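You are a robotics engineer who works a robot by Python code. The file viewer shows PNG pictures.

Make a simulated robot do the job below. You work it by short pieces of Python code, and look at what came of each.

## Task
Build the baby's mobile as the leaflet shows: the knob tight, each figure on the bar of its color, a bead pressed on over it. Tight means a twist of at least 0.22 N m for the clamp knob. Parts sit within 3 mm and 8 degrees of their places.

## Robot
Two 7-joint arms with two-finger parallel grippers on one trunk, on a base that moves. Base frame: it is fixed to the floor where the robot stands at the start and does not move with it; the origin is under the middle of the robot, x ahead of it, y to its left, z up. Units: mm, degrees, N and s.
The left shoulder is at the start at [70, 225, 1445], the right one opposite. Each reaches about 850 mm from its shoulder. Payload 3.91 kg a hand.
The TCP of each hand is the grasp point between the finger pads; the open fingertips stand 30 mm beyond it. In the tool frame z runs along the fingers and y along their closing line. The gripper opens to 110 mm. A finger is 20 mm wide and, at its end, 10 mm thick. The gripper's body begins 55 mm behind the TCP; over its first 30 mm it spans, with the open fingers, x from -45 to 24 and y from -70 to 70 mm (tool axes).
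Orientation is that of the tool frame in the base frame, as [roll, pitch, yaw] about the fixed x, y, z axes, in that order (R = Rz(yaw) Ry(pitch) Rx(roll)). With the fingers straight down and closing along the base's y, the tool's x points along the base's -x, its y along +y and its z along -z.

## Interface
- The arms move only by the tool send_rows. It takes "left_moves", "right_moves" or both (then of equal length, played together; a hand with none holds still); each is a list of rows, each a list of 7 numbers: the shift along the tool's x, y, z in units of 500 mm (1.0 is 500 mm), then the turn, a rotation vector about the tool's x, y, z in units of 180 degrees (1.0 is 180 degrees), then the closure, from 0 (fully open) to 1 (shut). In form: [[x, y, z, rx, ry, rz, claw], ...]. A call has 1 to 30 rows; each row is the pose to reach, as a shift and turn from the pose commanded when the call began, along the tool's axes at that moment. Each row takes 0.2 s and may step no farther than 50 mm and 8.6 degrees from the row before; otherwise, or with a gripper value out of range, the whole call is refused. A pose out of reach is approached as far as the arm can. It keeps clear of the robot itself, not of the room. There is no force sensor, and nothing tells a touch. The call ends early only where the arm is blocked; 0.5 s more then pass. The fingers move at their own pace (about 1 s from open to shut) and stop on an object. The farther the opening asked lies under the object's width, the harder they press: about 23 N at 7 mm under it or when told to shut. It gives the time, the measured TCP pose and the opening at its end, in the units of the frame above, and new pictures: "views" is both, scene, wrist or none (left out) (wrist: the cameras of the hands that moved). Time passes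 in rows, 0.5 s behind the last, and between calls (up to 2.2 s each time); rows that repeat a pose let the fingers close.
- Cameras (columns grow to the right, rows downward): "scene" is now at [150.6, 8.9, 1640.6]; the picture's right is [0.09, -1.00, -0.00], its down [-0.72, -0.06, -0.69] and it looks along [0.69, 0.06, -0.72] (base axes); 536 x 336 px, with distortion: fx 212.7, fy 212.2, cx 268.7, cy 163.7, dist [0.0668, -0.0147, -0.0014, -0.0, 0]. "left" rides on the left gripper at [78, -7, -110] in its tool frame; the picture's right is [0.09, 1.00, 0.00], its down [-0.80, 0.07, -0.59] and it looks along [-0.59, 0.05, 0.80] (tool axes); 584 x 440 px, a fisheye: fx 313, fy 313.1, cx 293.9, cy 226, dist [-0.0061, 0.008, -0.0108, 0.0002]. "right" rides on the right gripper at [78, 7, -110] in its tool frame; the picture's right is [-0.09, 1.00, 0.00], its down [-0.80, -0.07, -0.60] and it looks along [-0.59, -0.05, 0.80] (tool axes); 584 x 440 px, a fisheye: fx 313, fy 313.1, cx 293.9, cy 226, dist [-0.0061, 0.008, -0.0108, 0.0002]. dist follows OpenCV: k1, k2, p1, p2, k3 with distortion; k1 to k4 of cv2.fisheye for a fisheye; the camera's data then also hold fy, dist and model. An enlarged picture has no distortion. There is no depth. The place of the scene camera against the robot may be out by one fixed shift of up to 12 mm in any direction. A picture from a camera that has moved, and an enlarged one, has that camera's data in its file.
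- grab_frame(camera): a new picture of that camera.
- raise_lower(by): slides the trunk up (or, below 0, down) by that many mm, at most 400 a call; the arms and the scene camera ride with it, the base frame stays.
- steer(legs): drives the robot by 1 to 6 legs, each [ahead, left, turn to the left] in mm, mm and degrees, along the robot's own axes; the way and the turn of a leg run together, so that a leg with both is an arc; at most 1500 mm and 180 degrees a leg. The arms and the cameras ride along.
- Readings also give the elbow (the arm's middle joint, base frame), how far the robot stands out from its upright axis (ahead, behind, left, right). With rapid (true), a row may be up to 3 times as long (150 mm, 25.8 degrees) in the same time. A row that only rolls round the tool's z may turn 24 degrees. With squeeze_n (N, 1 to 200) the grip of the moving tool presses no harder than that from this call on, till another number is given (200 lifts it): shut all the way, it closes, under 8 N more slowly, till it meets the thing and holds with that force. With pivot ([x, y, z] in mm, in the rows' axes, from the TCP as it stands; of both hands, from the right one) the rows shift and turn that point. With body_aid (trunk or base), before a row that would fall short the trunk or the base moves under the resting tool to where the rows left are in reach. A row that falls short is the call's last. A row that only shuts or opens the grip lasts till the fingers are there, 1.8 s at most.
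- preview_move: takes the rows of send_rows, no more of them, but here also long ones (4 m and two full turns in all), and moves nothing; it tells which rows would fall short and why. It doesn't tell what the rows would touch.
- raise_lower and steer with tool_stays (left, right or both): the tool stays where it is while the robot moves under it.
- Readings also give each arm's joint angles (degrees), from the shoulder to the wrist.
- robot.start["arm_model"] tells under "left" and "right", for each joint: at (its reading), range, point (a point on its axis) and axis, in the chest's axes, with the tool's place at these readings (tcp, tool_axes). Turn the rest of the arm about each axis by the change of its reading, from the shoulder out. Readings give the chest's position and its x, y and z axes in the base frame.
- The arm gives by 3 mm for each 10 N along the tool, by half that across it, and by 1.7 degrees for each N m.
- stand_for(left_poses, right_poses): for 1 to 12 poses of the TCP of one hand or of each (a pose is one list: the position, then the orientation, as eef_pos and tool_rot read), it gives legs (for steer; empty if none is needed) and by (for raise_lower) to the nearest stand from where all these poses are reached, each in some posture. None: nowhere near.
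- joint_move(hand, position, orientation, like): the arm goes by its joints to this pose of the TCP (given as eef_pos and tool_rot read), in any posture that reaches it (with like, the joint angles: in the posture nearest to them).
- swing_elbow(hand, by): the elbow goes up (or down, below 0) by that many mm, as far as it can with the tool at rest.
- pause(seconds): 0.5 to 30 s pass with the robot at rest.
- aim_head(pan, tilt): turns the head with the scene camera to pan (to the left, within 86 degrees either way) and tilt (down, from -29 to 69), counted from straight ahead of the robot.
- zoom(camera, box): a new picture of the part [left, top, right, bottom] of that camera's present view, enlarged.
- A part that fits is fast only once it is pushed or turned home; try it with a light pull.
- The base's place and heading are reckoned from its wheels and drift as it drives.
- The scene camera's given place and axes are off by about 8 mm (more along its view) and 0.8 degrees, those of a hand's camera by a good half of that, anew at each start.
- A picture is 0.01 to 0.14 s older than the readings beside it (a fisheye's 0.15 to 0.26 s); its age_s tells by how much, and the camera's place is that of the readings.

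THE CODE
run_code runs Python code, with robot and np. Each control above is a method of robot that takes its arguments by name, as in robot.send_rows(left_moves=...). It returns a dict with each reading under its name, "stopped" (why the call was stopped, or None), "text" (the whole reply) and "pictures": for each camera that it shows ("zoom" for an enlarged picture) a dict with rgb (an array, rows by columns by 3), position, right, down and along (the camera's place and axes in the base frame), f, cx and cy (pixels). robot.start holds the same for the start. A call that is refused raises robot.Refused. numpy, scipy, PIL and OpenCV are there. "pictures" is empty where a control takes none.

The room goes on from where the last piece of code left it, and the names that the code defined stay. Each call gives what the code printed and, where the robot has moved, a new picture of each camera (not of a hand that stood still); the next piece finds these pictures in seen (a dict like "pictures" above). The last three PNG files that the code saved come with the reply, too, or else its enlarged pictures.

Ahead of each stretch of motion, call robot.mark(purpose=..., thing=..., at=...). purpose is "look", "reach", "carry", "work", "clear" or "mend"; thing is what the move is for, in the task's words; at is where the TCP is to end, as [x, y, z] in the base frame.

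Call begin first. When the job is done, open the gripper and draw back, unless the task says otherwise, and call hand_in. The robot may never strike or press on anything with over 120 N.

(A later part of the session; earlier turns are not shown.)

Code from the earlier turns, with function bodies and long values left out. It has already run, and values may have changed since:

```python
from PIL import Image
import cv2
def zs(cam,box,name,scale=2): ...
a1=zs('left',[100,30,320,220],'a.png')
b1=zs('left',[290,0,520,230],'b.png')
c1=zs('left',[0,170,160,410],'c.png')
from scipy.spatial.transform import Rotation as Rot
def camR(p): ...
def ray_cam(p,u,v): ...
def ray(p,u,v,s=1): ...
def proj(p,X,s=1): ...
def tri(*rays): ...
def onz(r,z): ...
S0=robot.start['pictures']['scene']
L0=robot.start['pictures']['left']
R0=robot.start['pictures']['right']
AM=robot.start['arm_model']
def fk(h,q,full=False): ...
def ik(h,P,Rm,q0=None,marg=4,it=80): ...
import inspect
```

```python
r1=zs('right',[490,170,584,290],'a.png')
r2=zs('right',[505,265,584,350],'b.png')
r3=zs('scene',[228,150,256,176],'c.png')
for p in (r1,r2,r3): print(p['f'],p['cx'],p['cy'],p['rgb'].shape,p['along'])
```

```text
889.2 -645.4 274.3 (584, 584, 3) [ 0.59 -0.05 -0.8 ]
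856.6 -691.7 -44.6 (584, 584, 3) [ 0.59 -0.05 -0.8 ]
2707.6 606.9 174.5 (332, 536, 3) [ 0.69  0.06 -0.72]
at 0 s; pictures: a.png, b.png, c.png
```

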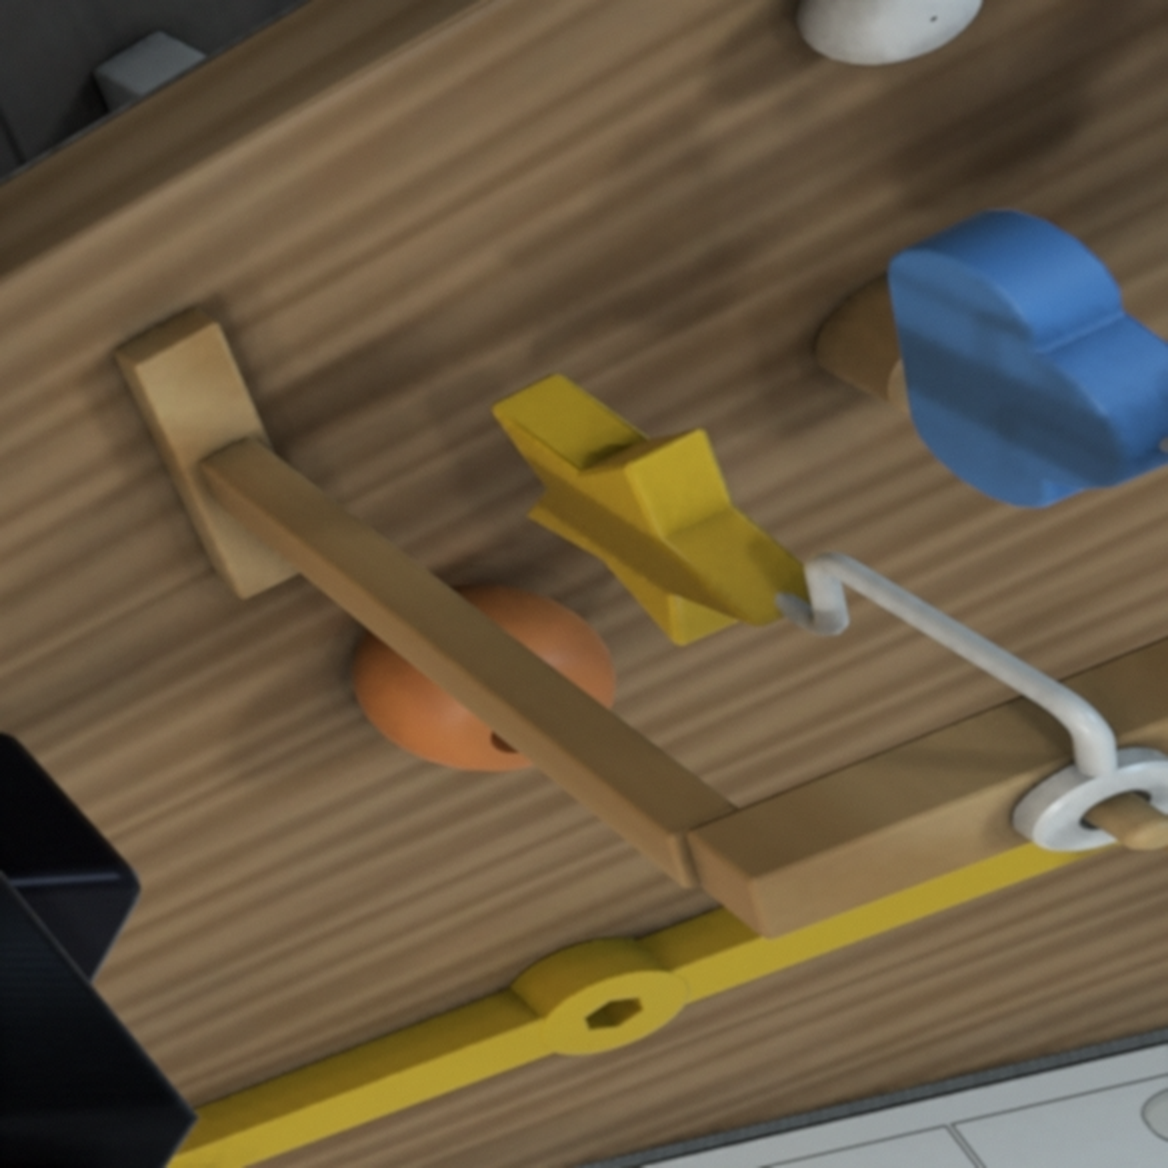

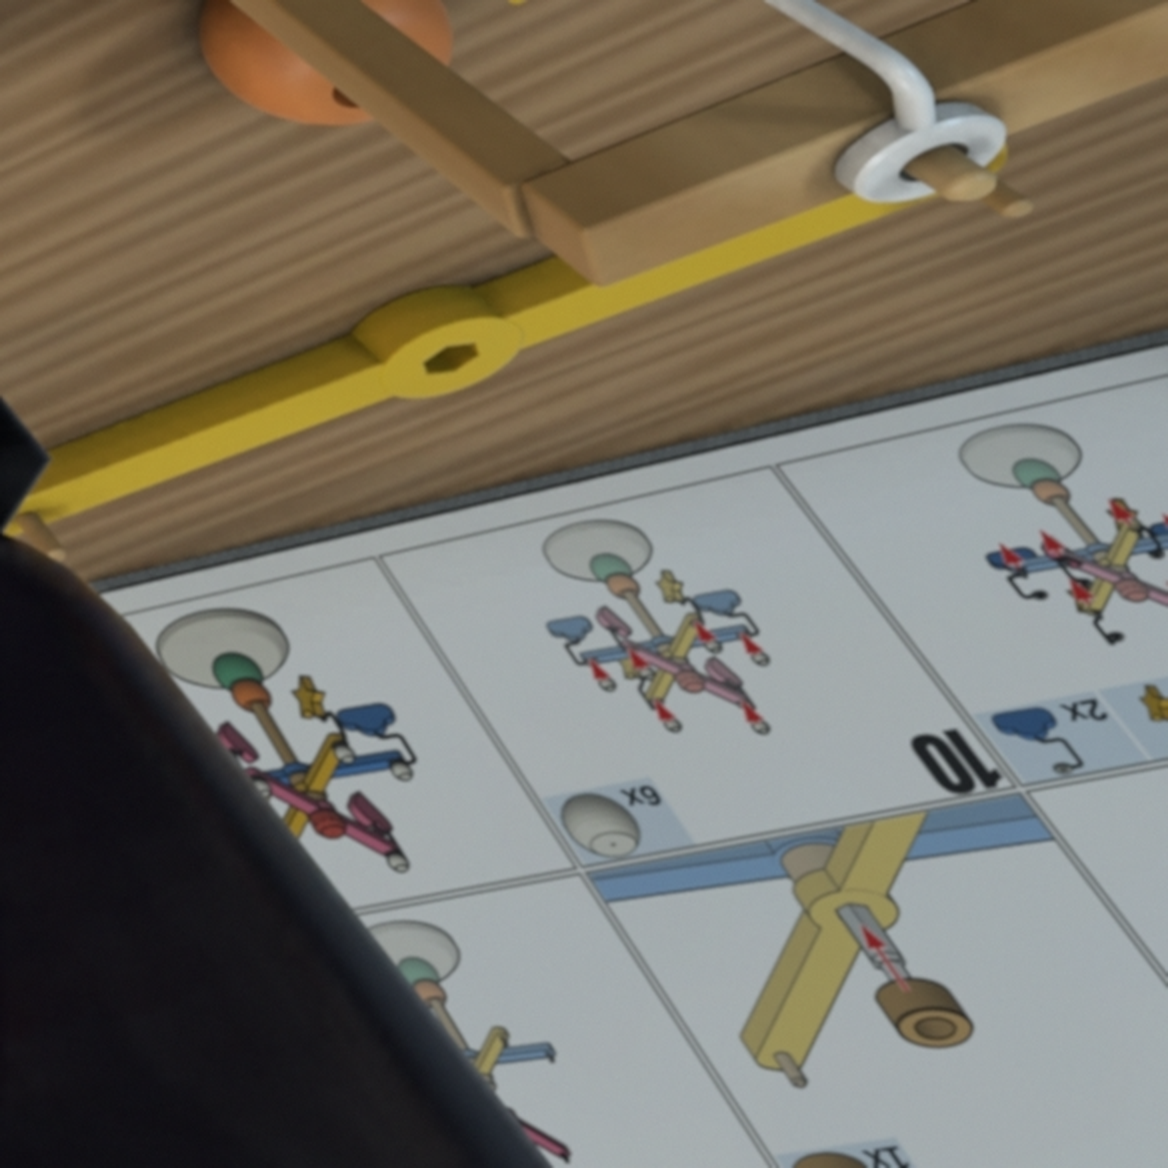

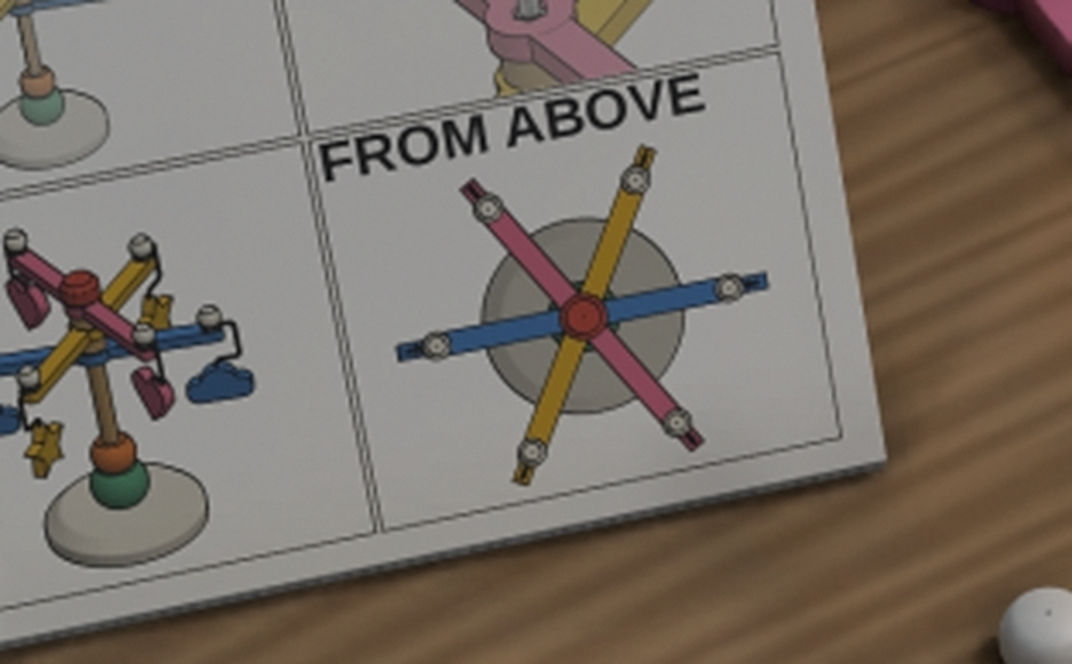

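```python
def zp(cam,box):
    return robot.zoom(camera=cam,box=[float(x) for x in box])['pictures']['zoom']
def montage(ps,name,s=1,cols=2,gain=1.0):
    ims=[]
    for p in ps:
        im=p['rgb'] if isinstance(p,dict) else p
        if gain!=1: im=np.clip(255*(im/255.)**(1/gain),0,255).astype(np.uint8)
        if s!=1: im=cv2.resize(im,None,fx=s,fy=s,interpolation=cv2.INTER_CUBIC)
        ims.append(im)
    H=max(i.shape[0] for i in ims); W=max(i.shape[1] for i in ims)
    rows=(len(ims)+cols-1)//cols
    M=np.zeros((H*rows,W*min(cols,len(ims)),3),np.uint8)
    for k,i in enumerate(ims): M[k//cols*H:k//cols*H+i.shape[0],k%cols*W:k%cols*W+i.shape[1]]=i
    Image.fromarray(M).save(name)
fl1=zp('left',[90,155,210,275]); fl2=zp('left',[380,170,500,290])
fr1=zp('right',[90,170,210,290]); fr2=zp('right',[380,150,500,270])
montage([fl1,fl2],'a.png',gain=1.6); montage([fr1,fr2],'b.png',gain=1.6)
s1=zp('scene',[170,175,230,225]); s2=zp('scene',[300,210,390,275])
montage([s1,s2],'c.png',s=2,cols=1,gain=1.6)
```

```text
at 0 s; pictures: a.png, b.png, c.png
```

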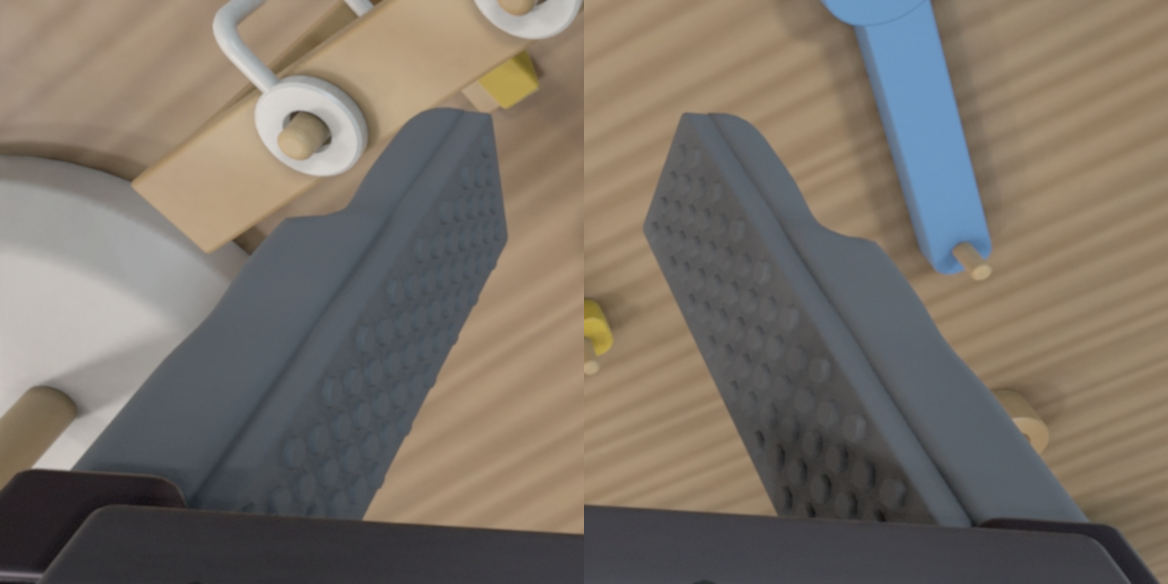

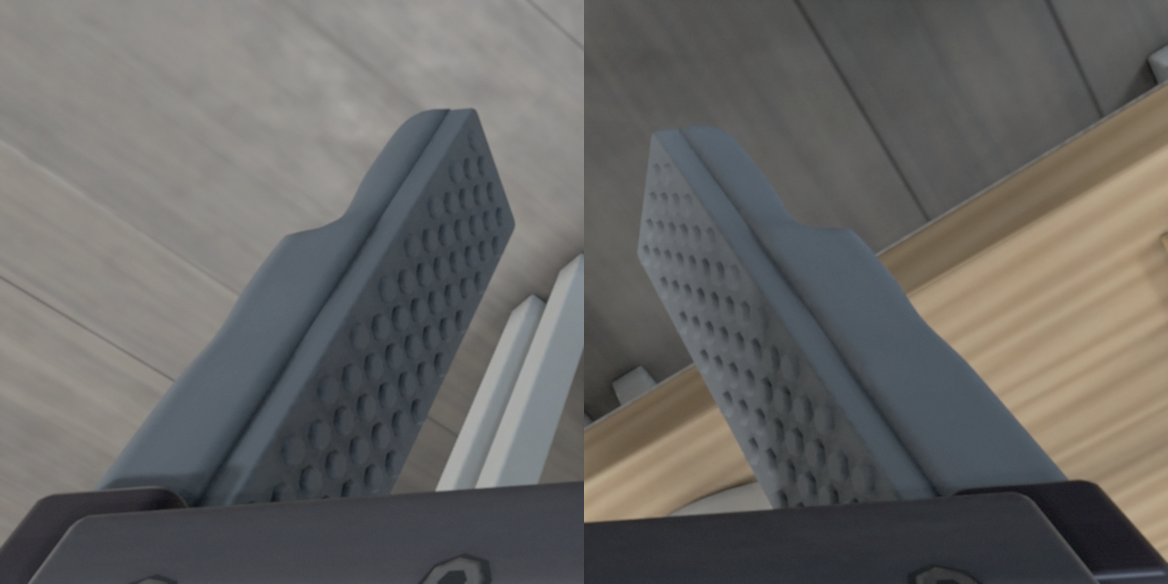

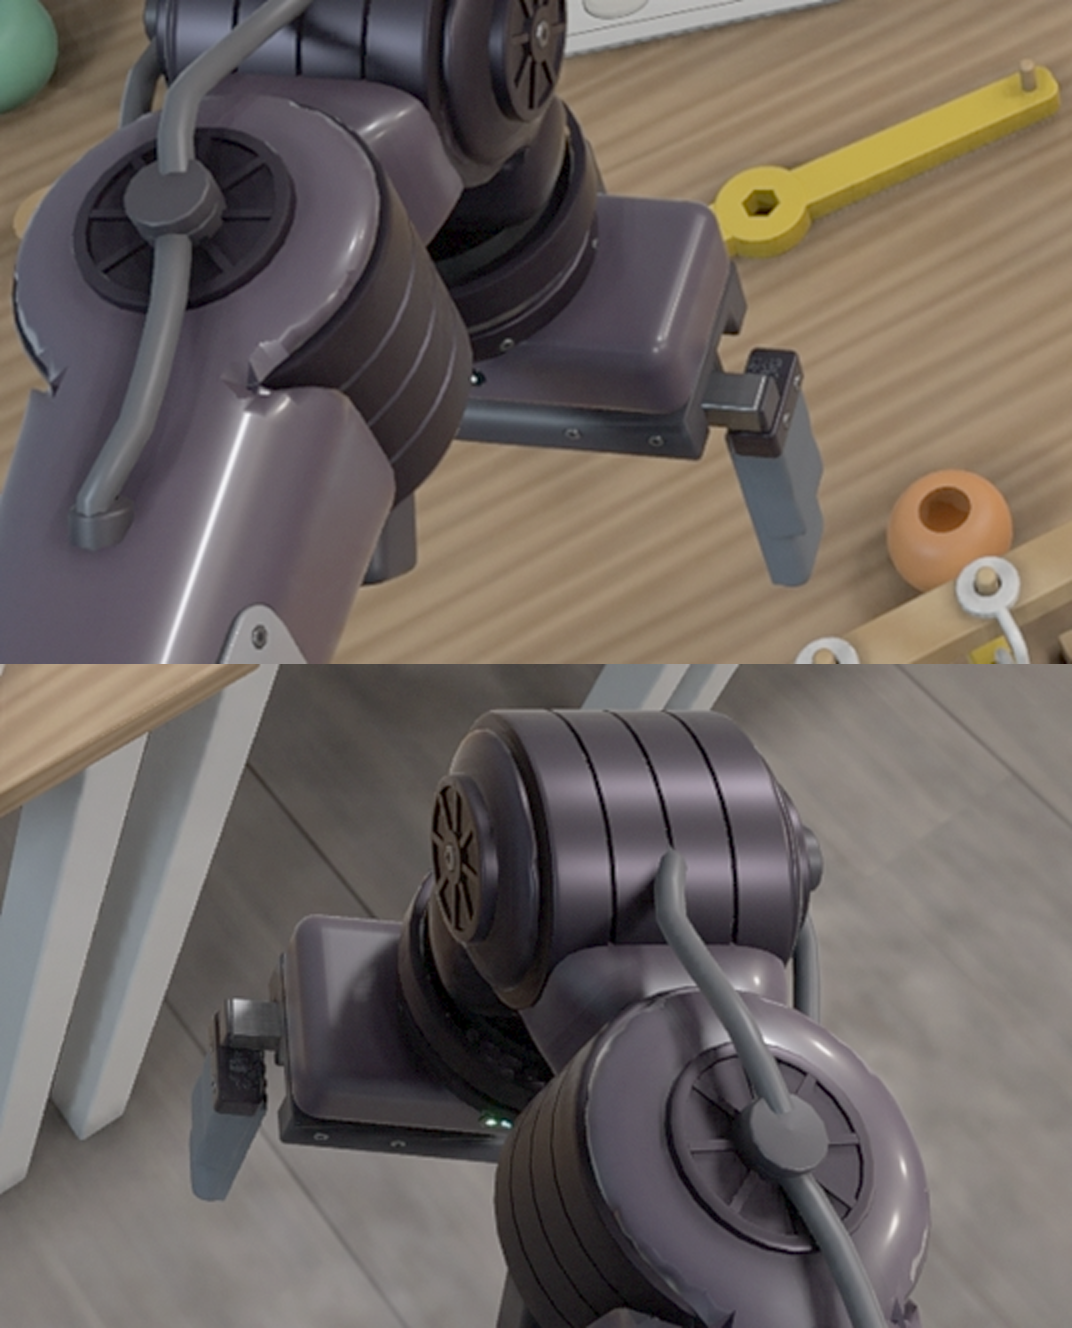

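```python
def pose(r,h):
    return np.array(r[h+'_eef_pos'],float),Rot.from_euler('xyz',r[h+'_tool_rot'],degrees=True).as_matrix()
st=robot.start
for h,p,pts in [('left',fl1,[(491,113),(509,238)]),('left',fl2,[(683-584,113),(643-584,228)]),('right',fr1,[(473,108),(516,224)]),('right',fr2,[(653-584,133),(637-584,254)])]:
    P,R=pose(st,h)
    for uv in pts:
        o,d=ray(p,*uv); o=R.T@(o-P); d=R.T@d
        print(h,uv,'at z=30',o+d*(30-o[2])/d[2],'at y=55',o+d*(np.sign(d[1])*55-o[1])/d[1])
for h,p in (('left',L0),('right',R0)):
    P,R=pose(st,h); print(R.T@(p['position']-P)); print(np.round(R.T@camR(p),4).tolist())
```

```text
left (491, 113) at z=30 [  7.12 -54.33  30.  ] at y=55 [  6.14 -55.    31.95]
left (509, 238) at z=30 [-12.31 -54.16  30.  ] at y=55 [-13.89 -55.    32.46]
left (99, 113) at z=30 [ 6.84 59.2  30.  ] at y=55 [11.44 55.   20.91]
left (59, 228) at z=30 [-12.47  59.17  30.  ] at y=55 [-6.66 55.   20.97]
right (473, 108) at z=30 [  7.34 -57.38  30.  ] at y=55 [  9.93 -55.    24.84]
right (516, 224) at z=30 [-11.85 -56.98  30.  ] at y=55 [ -9.1  -55.    25.69]
right (69, 133) at z=30 [ 7.86 53.98 30.  ] at y=55 [ 6.32 55.   33.09]
right (53, 254) at z=30 [-10.99  53.87  30.  ] at y=55 [-13.15  55.    33.42]
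[  78.29   -6.   -111.16]
[[0.0872, -0.8007, -0.5927], [0.9962, 0.0699, 0.0521], [-0.0003, -0.595, 0.8037]]
[  77.91    7.56 -110.66]
[[-0.0875, -0.8008, -0.5925], [0.9962, -0.0707, -0.0516], [-0.0006, -0.5948, 0.8039]]
at 0 s; pictures: none, as the robot has not moved
```

```python
r4=zp('right',[520,215,584,330]); 
r5=zp('right',[470,90,584,330])
montage([r5],'a.png',s=2,gain=1.3)
r6=zp('right',[400,100,584,260])
montage([r6],'b.png',s=2,gain=1.3)
s3=zp('scene',[135,105,275,195])
montage([s3],'c.png',s=2,gain=1.3)
```

```text
at 0 s; pictures: a.png, b.png, c.png
```

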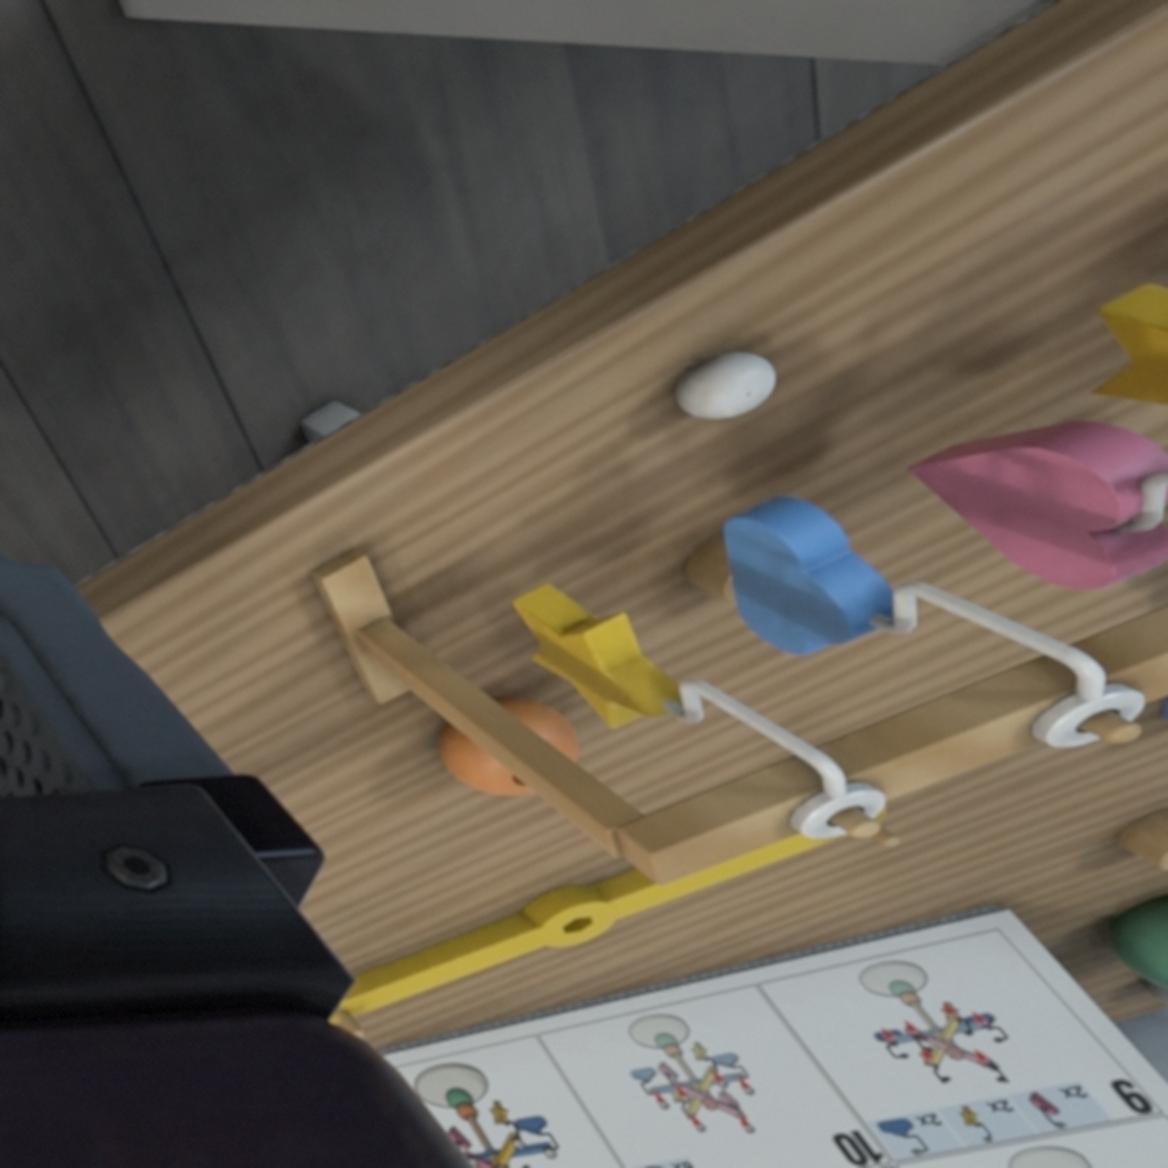

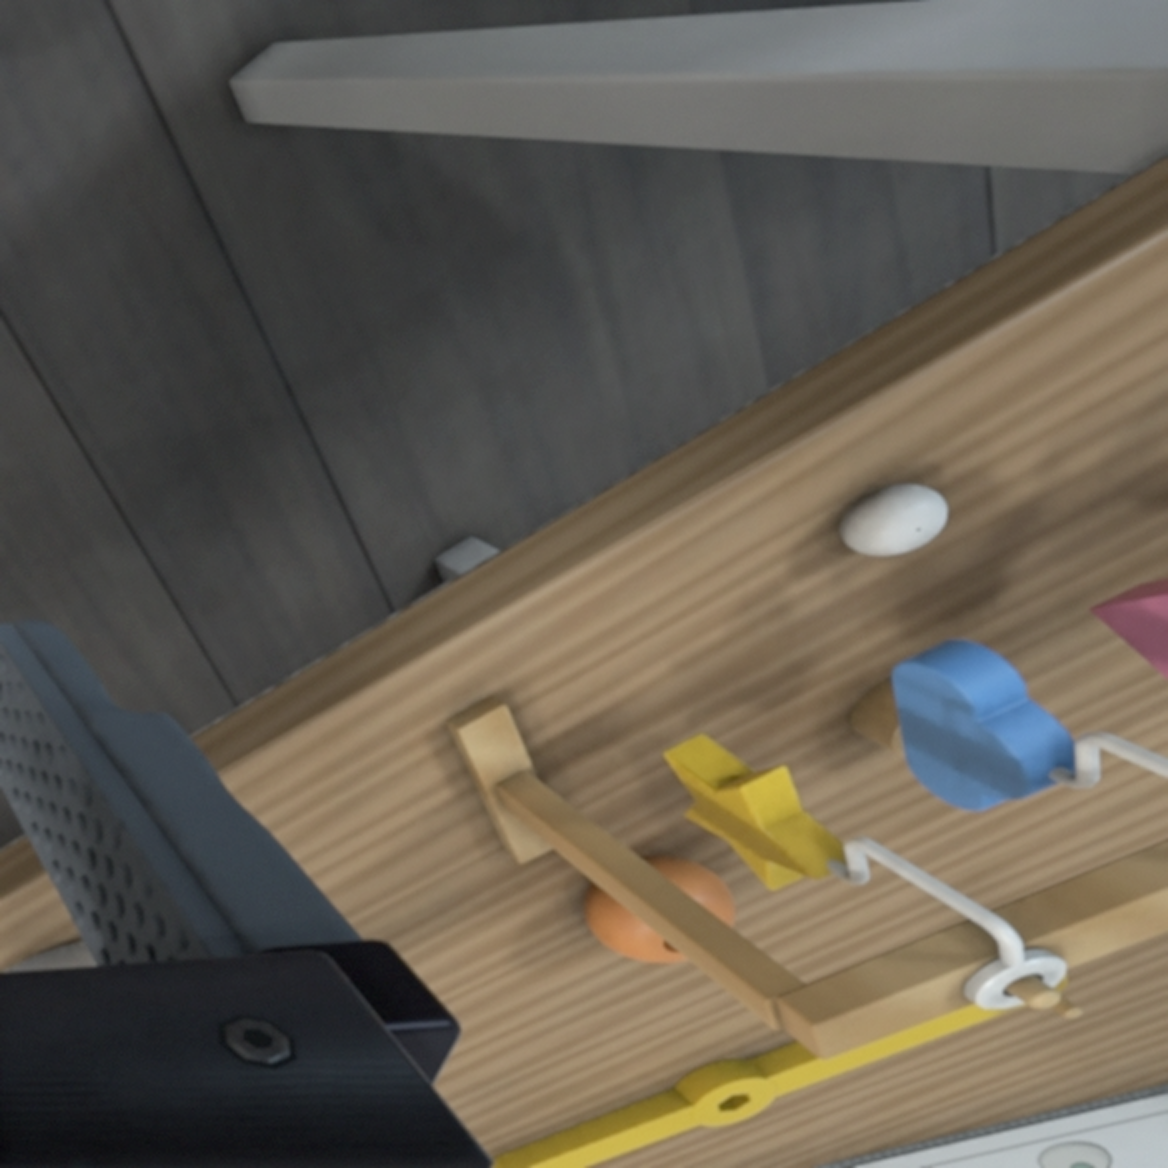

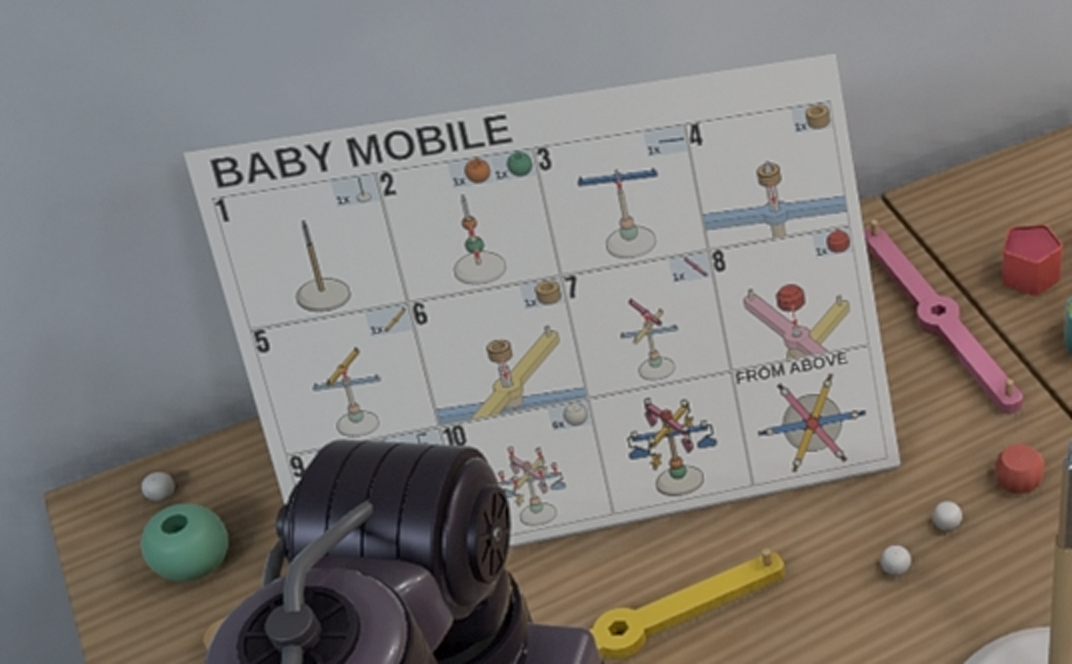

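```python
from scipy.optimize import least_squares
def rv(w): return Rot.from_rotvec(w).as_matrix()
MOUNT={}
for h,sg in (('left',1),('right',-1)):
    Rz=Rot.from_euler('z',-5*sg,degrees=True).as_matrix()
    an=np.arctan2(0.5949,0.8038)
    R_=np.array([[0,1,0],[-np.cos(an),0,-np.sin(an)],[-np.sin(an),0,np.cos(an)]]).T
    MOUNT[h]=(np.array([78,-6.85*sg,-110.]),Rz@R_)
print(MOUNT['left'][1])
OBS=[]; FOBS=[]; CONS=[]
def ob(cam,p,name,u,v,s=1,px=1.0,ep=0):
    d=ray_cam(p,(u+0.5)/s-0.5,(v+0.5)/s-0.5)
    key=(cam,)+tuple(np.round(p['position'],1))+tuple(np.round(p['along'],3))
    sig=max(px/p['f']*d[2],2e-4)
    OBS.append(dict(cam=cam,key=key,R=camR(p),p=np.array(p['position'],float),d=d,name=name,sig=sig,ep=ep))
def fob(cam,p,X,u,v,s=1,sig=0.002):
    FOBS.append(dict(cam=cam,d=ray_cam(p,(u+0.5)/s-0.5,(v+0.5)/s-0.5),X=np.array(X,float),sig=sig))
for h,p,sg,pts in [('left',fl1,-1,[(491,113),(509,238)]),('left',fl2,1,[(99,113),(59,228)]),('right',fr1,-1,[(473,108),(516,224)]),('right',fr2,1,[(69,133),(53,254)])]:
    fob(h,p,[9.6,55*sg,30],*pts[0]); fob(h,p,[-9.6,55*sg,30],*pts[1])
CAL={k:np.zeros(6) for k in ('scene','left','right')}
PRI={'scene':np.r_[9,9,10,np.radians([.6,.6,.6])],'left':np.r_[3,3,3,np.radians([.35]*3)],'right':np.r_[3,3,3,np.radians([.35]*3)]}
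PTS={}; PN={}; EP={0:np.zeros(3)}
def epT(e):
    return Rot.from_euler('z',e[2]).as_matrix(),np.array([e[0],e[1],0])
def bundle(pn=(0.4,0.08),verbose=True,cur=0):
    names=sorted({o['name'] for o in OBS}); cnt={n:len({o['key'] for o in OBS if o['name']==n}) for n in names}
    names=[n for n in names if cnt[n]>=2]; obs=[o for o in OBS if o['name'] in names]
    keys=sorted({o['key'] for o in obs}); cams=['scene','left','right']; eps=sorted({o['ep'] for o in obs}-{cur})
    X0=[PTS[n] if n in PTS else tri(*[(o['p'],o['R']@o['d']) for o in obs if o['name']==n])[0] for n in names]
    x0=np.r_[np.concatenate([CAL[c] for c in cams]),np.zeros(6*len(keys)),np.ravel(X0),np.zeros(3*len(eps))]
    ci=np.array([cams.index(o['cam']) for o in obs]); ki=np.array([keys.index(o['key']) for o in obs]); ni=np.array([names.index(o['name']) for o in obs])
    ei=np.array([eps.index(o['ep'])+1 if o['ep']!=cur else 0 for o in obs])
    Rn=np.array([o['R'] for o in obs]); pn_=np.array([o['p'] for o in obs]); D=np.array([o['d'] for o in obs]); sg=np.array([o['sig'] for o in obs])
    nk=len(keys); nn=len(names)
    def res(x,split=False):
        C=x[:18].reshape(3,6); K=x[18:18+6*nk].reshape(-1,6); X=x[18+6*nk:18+6*nk+3*nn].reshape(-1,3); E=np.vstack([np.zeros(3),x[18+6*nk+3*nn:].reshape(-1,3)])
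        Xo=X[ni]; e=E[ei]; cs,sn=np.cos(e[:,2]),np.sin(e[:,2]); dx=Xo[:,0]-600; dy=Xo[:,1]-200
        Xo=np.c_[600+cs*dx-sn*dy+e[:,0],200+sn*dx+cs*dy+e[:,1],Xo[:,2]]
        c=np.einsum('nji,nj->ni',Rn,Xo-pn_)-C[ci,:3]-K[ki,:3]
        c=Rot.from_rotvec(C[ci,3:]+K[ki,3:]).inv().apply(c); dist=np.linalg.norm(c,axis=1)
        r=(c/dist[:,None]-D)
        rf=[]
        for o in FOBS:
            k=cams.index(o['cam']); mp,mR=MOUNT[o['cam']]
            cc=rv(C[k,3:]).T@(mR.T@(o['X']-mp)-C[k,:3]); rf.append((cc/np.linalg.norm(cc)-o['d'])/o['sig'])
        if split: return r,dist,np.array(rf)
        P=dict(zip(names,X))
        rc=[f(P) for f in CONS]
        return np.r_[(r/sg[:,None]).ravel(),np.ravel(rf),np.concatenate([C[k]/PRI[c] for k,c in enumerate(cams)]),(K/np.r_[[pn[0]]*3,[np.radians(pn[1])]*3]).ravel(),(E[1:]/[30,30,0.05]).ravel(),np.concatenate([np.ravel(a) for a in rc]) if rc else []]
    sc=np.r_[np.tile([1,1,1,.002,.002,.002],3+nk),np.ones(3*nn),np.tile([1,1,.002],len(eps))]
    s=least_squares(res,x0,x_scale=sc,loss='soft_l1',f_scale=2)
    x=s.x; cov=np.linalg.inv(s.jac.T@s.jac); sd=np.sqrt(np.diag(cov))
    for k,c in enumerate(cams):
        CAL[c]=x[6*k:6*k+6].copy()
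        if verbose: print(c,CAL[c][:3],np.degrees(CAL[c][3:]),'sd',sd[6*k:6*k+3],np.degrees(sd[6*k+3:6*k+6]))
    for k,key in enumerate(keys): PN[key]=x[18+6*k:24+6*k].copy()
    for k,e in enumerate(eps): EP[e]=x[18+6*nk+3*nn+3*k:][:3].copy()
    r,dist,rf=res(x,True); em=np.linalg.norm(r,axis=1)*dist
    for k,n in enumerate(names):
        j=18+6*nk+3*k; PTS[n]=x[j:j+3].copy()
        if verbose: print(n,PTS[n],'sd',sd[j:j+3],'res',em[ni==k])
    if verbose: print('finger res',np.linalg.norm(rf,axis=1),'cost',s.cost,{e:(EP[e][:2],np.degrees(EP[e][2])) for e in eps})
def cal(cam,p):
    q=dict(p); R=camR(p); C=CAL[cam]
    q['position']=np.array(p['position'],float)+R@C[:3]; R2=R@rv(C[3:])
    q['right'],q['down'],q['along']=R2.T
    return q
# observations at the start
aS=zp('scene',[245,160,305,222]); bS=zp('scene',[195,200,265,260]); cS=zp('scene',[155,225,225,285])
ob('scene',bS,'beadA',456,541,2);ob('left',a1,'beadA',800,364,2);ob('right',r1,'beadA',934,18,2)
ob('scene',cS,'beadB',506,471,2);ob('left',b1,'beadB',320,187,2)
ob('scene',cS,'beadC',556,133,2);ob('left',b1,'beadC',284,747,2)
ob('scene',bS,'orangetop',548,150,2);ob('left',a1,'orangetop',794,1011,2)
ob('scene',bS,'rp1',584,205,2);ob('left',a1,'rp1',409,912,2);ob('right',r2,'rp1',971,185,2)
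ob('scene',bS,'rp2',447,275,2);ob('left',a1,'rp2',643,757,2);ob('right',r5,'rp2',1124,735,2)
ob('scene',bS,'rp3',305,347,2);ob('left',a1,'rp3',916,573,2)
ob('scene',cS,'rp4',588,153,2);ob('left',b1,'rp4',170,534,2)
ob('scene',cS,'rp5',430,233,2);ob('left',b1,'rp5',492,316,2)
ob('scene',aS,'posttop0',586,52,2);ob('left',c1,'posttop0',260,606,2,px=2)
ob('scene',bS,'rackc',680,150,2);ob('left',a1,'rackc',317,1031,2);ob('right',r1,'rackc',767,936,2)
ob('scene',bS,'rackc2',702,186,2);ob('left',a1,'rackc2',235,960,2);ob('right',r1,'rackc2',748,878,2)
ob('scene',s1,'yhole',762,203,2);ob('right',r2,'yhole',451,359,2);ob('left',c1,'yhole',1057,207,2,px=1)
ob('scene',s1,'ypeg1',1026,64,2);ob('right',r2,'ypeg1',55,555,2,px=2)
ob('scene',s3,'leaf1',438,424,2,px=2);ob('right',r2,'leaf1',1020,789,2,px=2)
ob('scene',s3,'leaf2',589,398,2,px=2);ob('right',r2,'leaf2',583,871,2,px=2)
ob('scene',s3,'leaf3',613,513,2,px=2);ob('right',r2,'leaf3',381,557,2,px=2)
CONS=[lambda P:(P['beadA'][2]-P['beadB'][2])/0.2,lambda P:(P['beadA'][2]-P['beadC'][2])/0.2]+[(lambda P,k=k:(P['rp1'][2]-P['rp%d'%k][2])/0.3) for k in range(2,6)]
bundle()
```

```text
[[ 0.09 -0.8  -0.59]
 [ 1.    0.07  0.05]
 [ 0.   -0.59  0.8 ]]
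scene [7.74 7.86 2.18] [-0.57  0.46 -0.44] sd [4.06 3.63 2.84] [0.27 0.26 0.18]
left [-1.42 -2.46  2.08] [-0.04  0.06 -0.02] sd [0.78 0.7  0.49] [0.25 0.25 0.14]
right [ 0.64 -1.51 -0.42] [-0.04  0.46  0.22] sd [0.64 0.7  0.51] [0.24 0.2  0.12]
beadA [467.37 203.67 772.95] sd [1.   0.78 1.62] res [0.34 0.07 0.05]
beadB [389.16 318.11 772.95] sd [1.01 1.05 1.63] res [0.19 0.08]
beadC [506.67 340.16 772.95] sd [1.17 1.25 1.63] res [0.13 0.08]
leaf1 [851.27 439.65 845.65] sd [5.66 5.23 4.09] res [0.86 0.14]
leaf2 [884.59 342.75 847.43] sd [5.98 4.51 4.04] res [0.66 0.11]
leaf3 [845.14 328.36 771.55] sd [5.88 4.69 4.77] res [0.67 0.13]
orangetop [616.85 199.9  790.4 ] sd [2.05 0.95 2.94] res [0.09 0.04]
posttop0 [ 699.62    1.6  1039.23] sd [2.14 1.38 1.87] res [0.29 1.19]
rackc [568.4  131.24 886.82] sd [0.92 0.69 1.14] res [0.71 0.27 0.08]
rackc2 [554.66 120.84 886.58] sd [0.87 0.69 1.1 ] res [0.09 0.38 0.27]
rp1 [537.9  158.16 896.34] sd [0.83 0.63 1.1 ] res [0.33 0.27 0.17]
rp2 [508.51 198.79 896.34] sd [0.76 0.59 1.13] res [0.14 0.15 0.47]
rp3 [479.04 239.   896.33] sd [0.65 0.56 1.14] res [0.24 0.04]
rp4 [449.63 279.27 896.35] sd [0.63 0.65 1.14] res [0.11 0.03]
rp5 [420.02 319.65 896.35] sd [0.66 0.79 1.13] res [0.08 0.01]
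yhole [747.61 298.35 771.21] sd [3.02 2.1  3.17] res [0.04 0.08 0.7 ]
ypeg1 [812.75 210.04 783.76] sd [3.88 2.1  3.72] res [0.05 0.13]
finger res [0.37 0.62 0.86 0.38 1.04 0.39 0.18 1.11] cost 9.482637282045534 {}
at 0 s; pictures: 032_zoom.png, 033_zoom.png, 034_zoom.png
```

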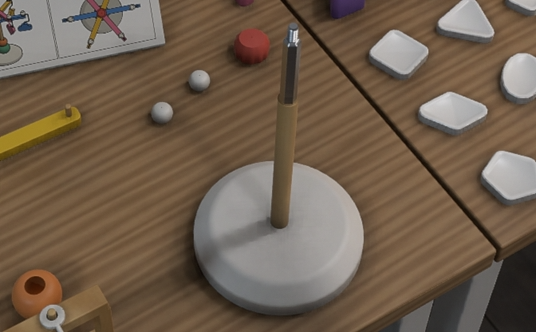

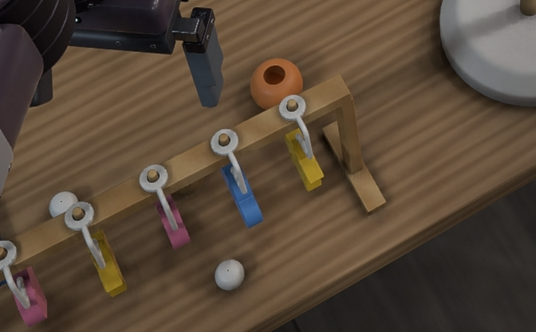

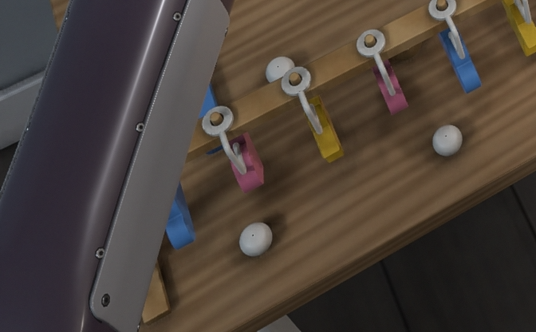

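```python
ZT=757.
Sc=lambda p:cal('scene',p); Lc=lambda p:cal('left',p); Rc=lambda p:cal('right',p)
FR=onz(ray(Sc(aS),991,500,2),ZT); FL=onz(ray(Sc(S0),166.5,294),ZT)
sA=zp('scene',[130,150,200,200]); sB=zp('scene',[235,125,305,180])
BL=onz(ray(Sc(sA),177,292,2),ZT); BR=onz(ray(Sc(sB),331,78,2),ZT)
print(FR,FL,BL,BR)
dv=PTS['rp5']-PTS['rp1']; TH=np.arctan2(dv[1],dv[0])-np.pi/2; print(np.degrees(TH), np.degrees(np.arctan2(*(FL-FR)[1::-1]))-90,np.degrees(np.arctan2(*(BR-FR)[1::-1])))
RT=Rot.from_euler('z',TH).as_matrix(); OT=np.r_[FR[:2],0]
def toT(X): return (np.array(X)-OT)@RT
def frT(X): return np.array(X)@RT.T+OT
W={}
W['green']=onz(ray(Sc(sA),430,380,2),ZT+21); W['greentop']=onz(ray(Sc(sA),411,347,2),ZT+42)
W['beadF']=onz(ray(Sc(sA),375,267,2),773)
W['knob']=onz(ray(Sc(sB),560,512,2),ZT+20)
W['pink']=onz(ray(Sc(sB),427,266,2),ZT+13); W['pinkp1']=onz(ray(Sc(sB),322,124,2),ZT+26); W['pinkp2']=onz(ray(Sc(sB),543,384,2),ZT+26)
W['beadD']=onz(ray(Sc(aS),323,217,2),773); W['beadE']=onz(ray(Sc(aS),398,152,2),773)
W['blue']=onz(ray(Lc(b1),546,893,2),ZT+13); W['bluep1']=onz(ray(Lc(b1),469,557,2),ZT+26); W['bluep2']=onz(ray(Lc(b1),626,1150,2),ZT+26)
W['ypeg2']=onz(ray(Rc(r2),1015,208,2),ZT+26)
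W['sp1']=onz(ray(Lc(a1),1022,725,2),ZT+16); W['sp2']=onz(ray(Lc(L0),478,265),ZT+16)
W['leafBL']=onz(ray(Rc(r5),1008,911,2),ZT+4); W['leafBR']=onz(ray(Sc(s3),899,464,2),ZT+4)
for k,v in list(W.items())+list(PTS.items())+[('FL',FL),('BL',BL),('BR',BR),('robot',np.zeros(3))]: print(k,toT(v))
# leaflet plane
A_,B_=W['leafBL'],W['leafBR']; n=np.cross(B_-A_,(PTS['leaf1']+PTS['leaf2'])/2-A_); n/=np.linalg.norm(n)
for uv in [(184,153),(834,54)]:
    o,d=ray(Sc(s3),*uv,2); print('leaf top',toT(o+d*((A_-o)@n)/(d@n)))
for uv in [(231,83),(273,43),(247,122)]: print('legFL',toT(onz(ray(Rc(r6),*uv,2),0)))
for uv in [(294,148),(314,131)]: print('legFR',toT(onz(ray(Rc(R0),*uv),0)))
for uv in [(0,303),(70,269),(143,244)]: print('wall',toT(onz(ray(Sc(S0),*uv),0)))
```

```text
[ 709.47 -191.45  757.  ] [305.85 364.14 757.  ] [835.27 750.7  757.  ] [1243.64  192.76  757.  ]
36.12672003066294 35.99725329307371 35.726262711128676
green [536.46 606.01 778.  ]
greentop [535.22 605.81 799.  ]
beadF [613.03 613.13 773.  ]
knob [308.69  64.65 777.  ]
pink [487.71  31.84 770.  ]
pinkp1 [597.16  31.93 783.  ]
pinkp2 [376.9   32.16 783.  ]
beadD [280.13 184.37 773.  ]
beadE [297.38 132.89 773.  ]
blue [237.38 605.5  770.  ]
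bluep1 [126.73 606.34 783.  ]
bluep2 [346.76 603.6  783.  ]
ypeg2 [321.77 482.79 783.  ]
sp1 [126.34 461.79 773.  ]
sp2 [446.94 608.16 773.  ]
leafBL [476.77 545.87 761.  ]
leafBR [363.21 136.46 761.  ]
beadA [ 37.4  461.88 772.95]
beadB [ 41.7  600.43 772.95]
beadC [149.62 548.95 772.95]
leaf1 [486.61 426.14 845.65]
leaf2 [456.4  328.24 847.43]
leaf3 [416.05 339.87 771.55]
orangetop [155.92 370.7  790.4 ]
posttop0 [ 105.86  161.73 1039.23]
rackc [ 76.31 343.81 886.82]
rackc2 [ 59.08 343.51 886.58]
rp1 [ 67.54 383.54 896.34]
rp2 [ 67.76 433.69 896.34]
rp3 [ 67.66 483.54 896.33]
rp4 [ 67.65 533.4  896.35]
rp5 [ 67.54 583.47 896.35]
yhole [319.58 373.13 771.21]
ypeg1 [320.13 263.4  783.76]
FL [  1.55 686.72 757.  ]
BL [657.08 686.82 757.  ]
BR [657.98  -4.6  757.  ]
robot [-460.17  572.92    0.  ]
leaf top [ 597.36  504.26 1033.18]
leaf top [ 488.53  107.13 1035.91]
legFL [ 38.28 624.29   0.  ]
legFL [ 35.06 661.44   0.  ]
legFL [ 74.07 623.93   0.  ]
legFR [ 33.76 -40.65   0.  ]
legFR [30.52 57.34  0.  ]
wall [ 785.05 1722.13    0.  ]
wall [ 798.06 1374.16    0.  ]
wall [725.91 934.03   0.  ]
at 0 s; pictures: 035_zoom.png, 036_zoom.png
```

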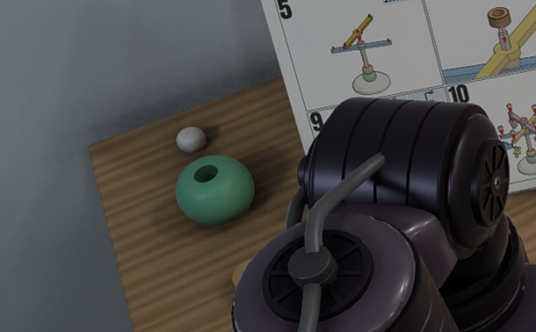

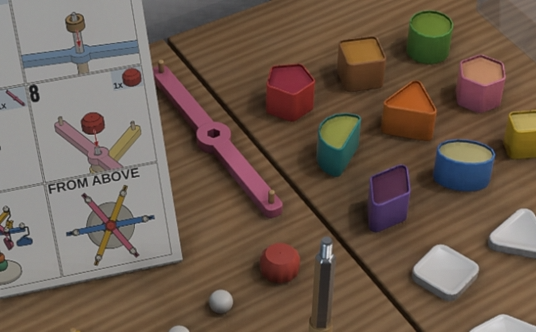

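```python
robot.mark(purpose='look',thing='the table edge and the room in front of the trunk',at=[517.6,261.2,968.4])
r=robot.aim_head(pan=0,tilt=66)
print(r['text'])
S1=r['pictures']['scene']; print({k:v for k,v in S1.items() if k!='rgb'})
montage([S1],'a.png',s=2,gain=1.5)
```

```text
clock: 1.2
left_eef_pos: [517.8, 261.3, 968.6]
left_tool_rot: [180.0, -0.1, 180.0]
left_opening: 110.1
left_joint angles: [12.8, 0.9, 5.4, 81.0, -4.1, -93.8, -1.4]
left_elbow: [157.1, 233.3, 1157.0]
right_eef_pos: [403.4, -184.6, 964.1]
right_tool_rot: [-180.0, -0.1, 179.9]
right_opening: 110.1
right_joint angles: [-8.9, 1.5, -7.7, 104.0, 2.5, -94.9, 5.4]
right_elbow: [41.8, -229.9, 1149.4]
trunk travel left (down, up): [-940.0, 0.0]
robot x, y, heading: [-2.5, -1.4, 0.1]
stands out: [563.0, 265.0, 331.0, 283.0]
chest position: [4.9, 0.2, 1445.1]
chest axes: [[1.0, 0.0, -0.0031], [0.0, 1.0, -0.0002], [0.0031, 0.0002, 1.0]]
head pan, tilt: [-0.1, 65.9]
{'position': array([ 123.7,    0.3, 1612. ]), 'right': array([-0., -1.,  0.]), 'down': array([-0.91,  0.  , -0.41]), 'along': array([ 0.41, -0.  , -0.91]), 'f': 212.7, 'cx': 268.7, 'cy': 163.7, 'fy': 212.2, 'dist': array([ 0.07, -0.01, -0.  , -0.  ,  0.  ]), 'model': 'radial', 'age_s': 0.035}
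at 1 s; pictures: scene, a.png
```

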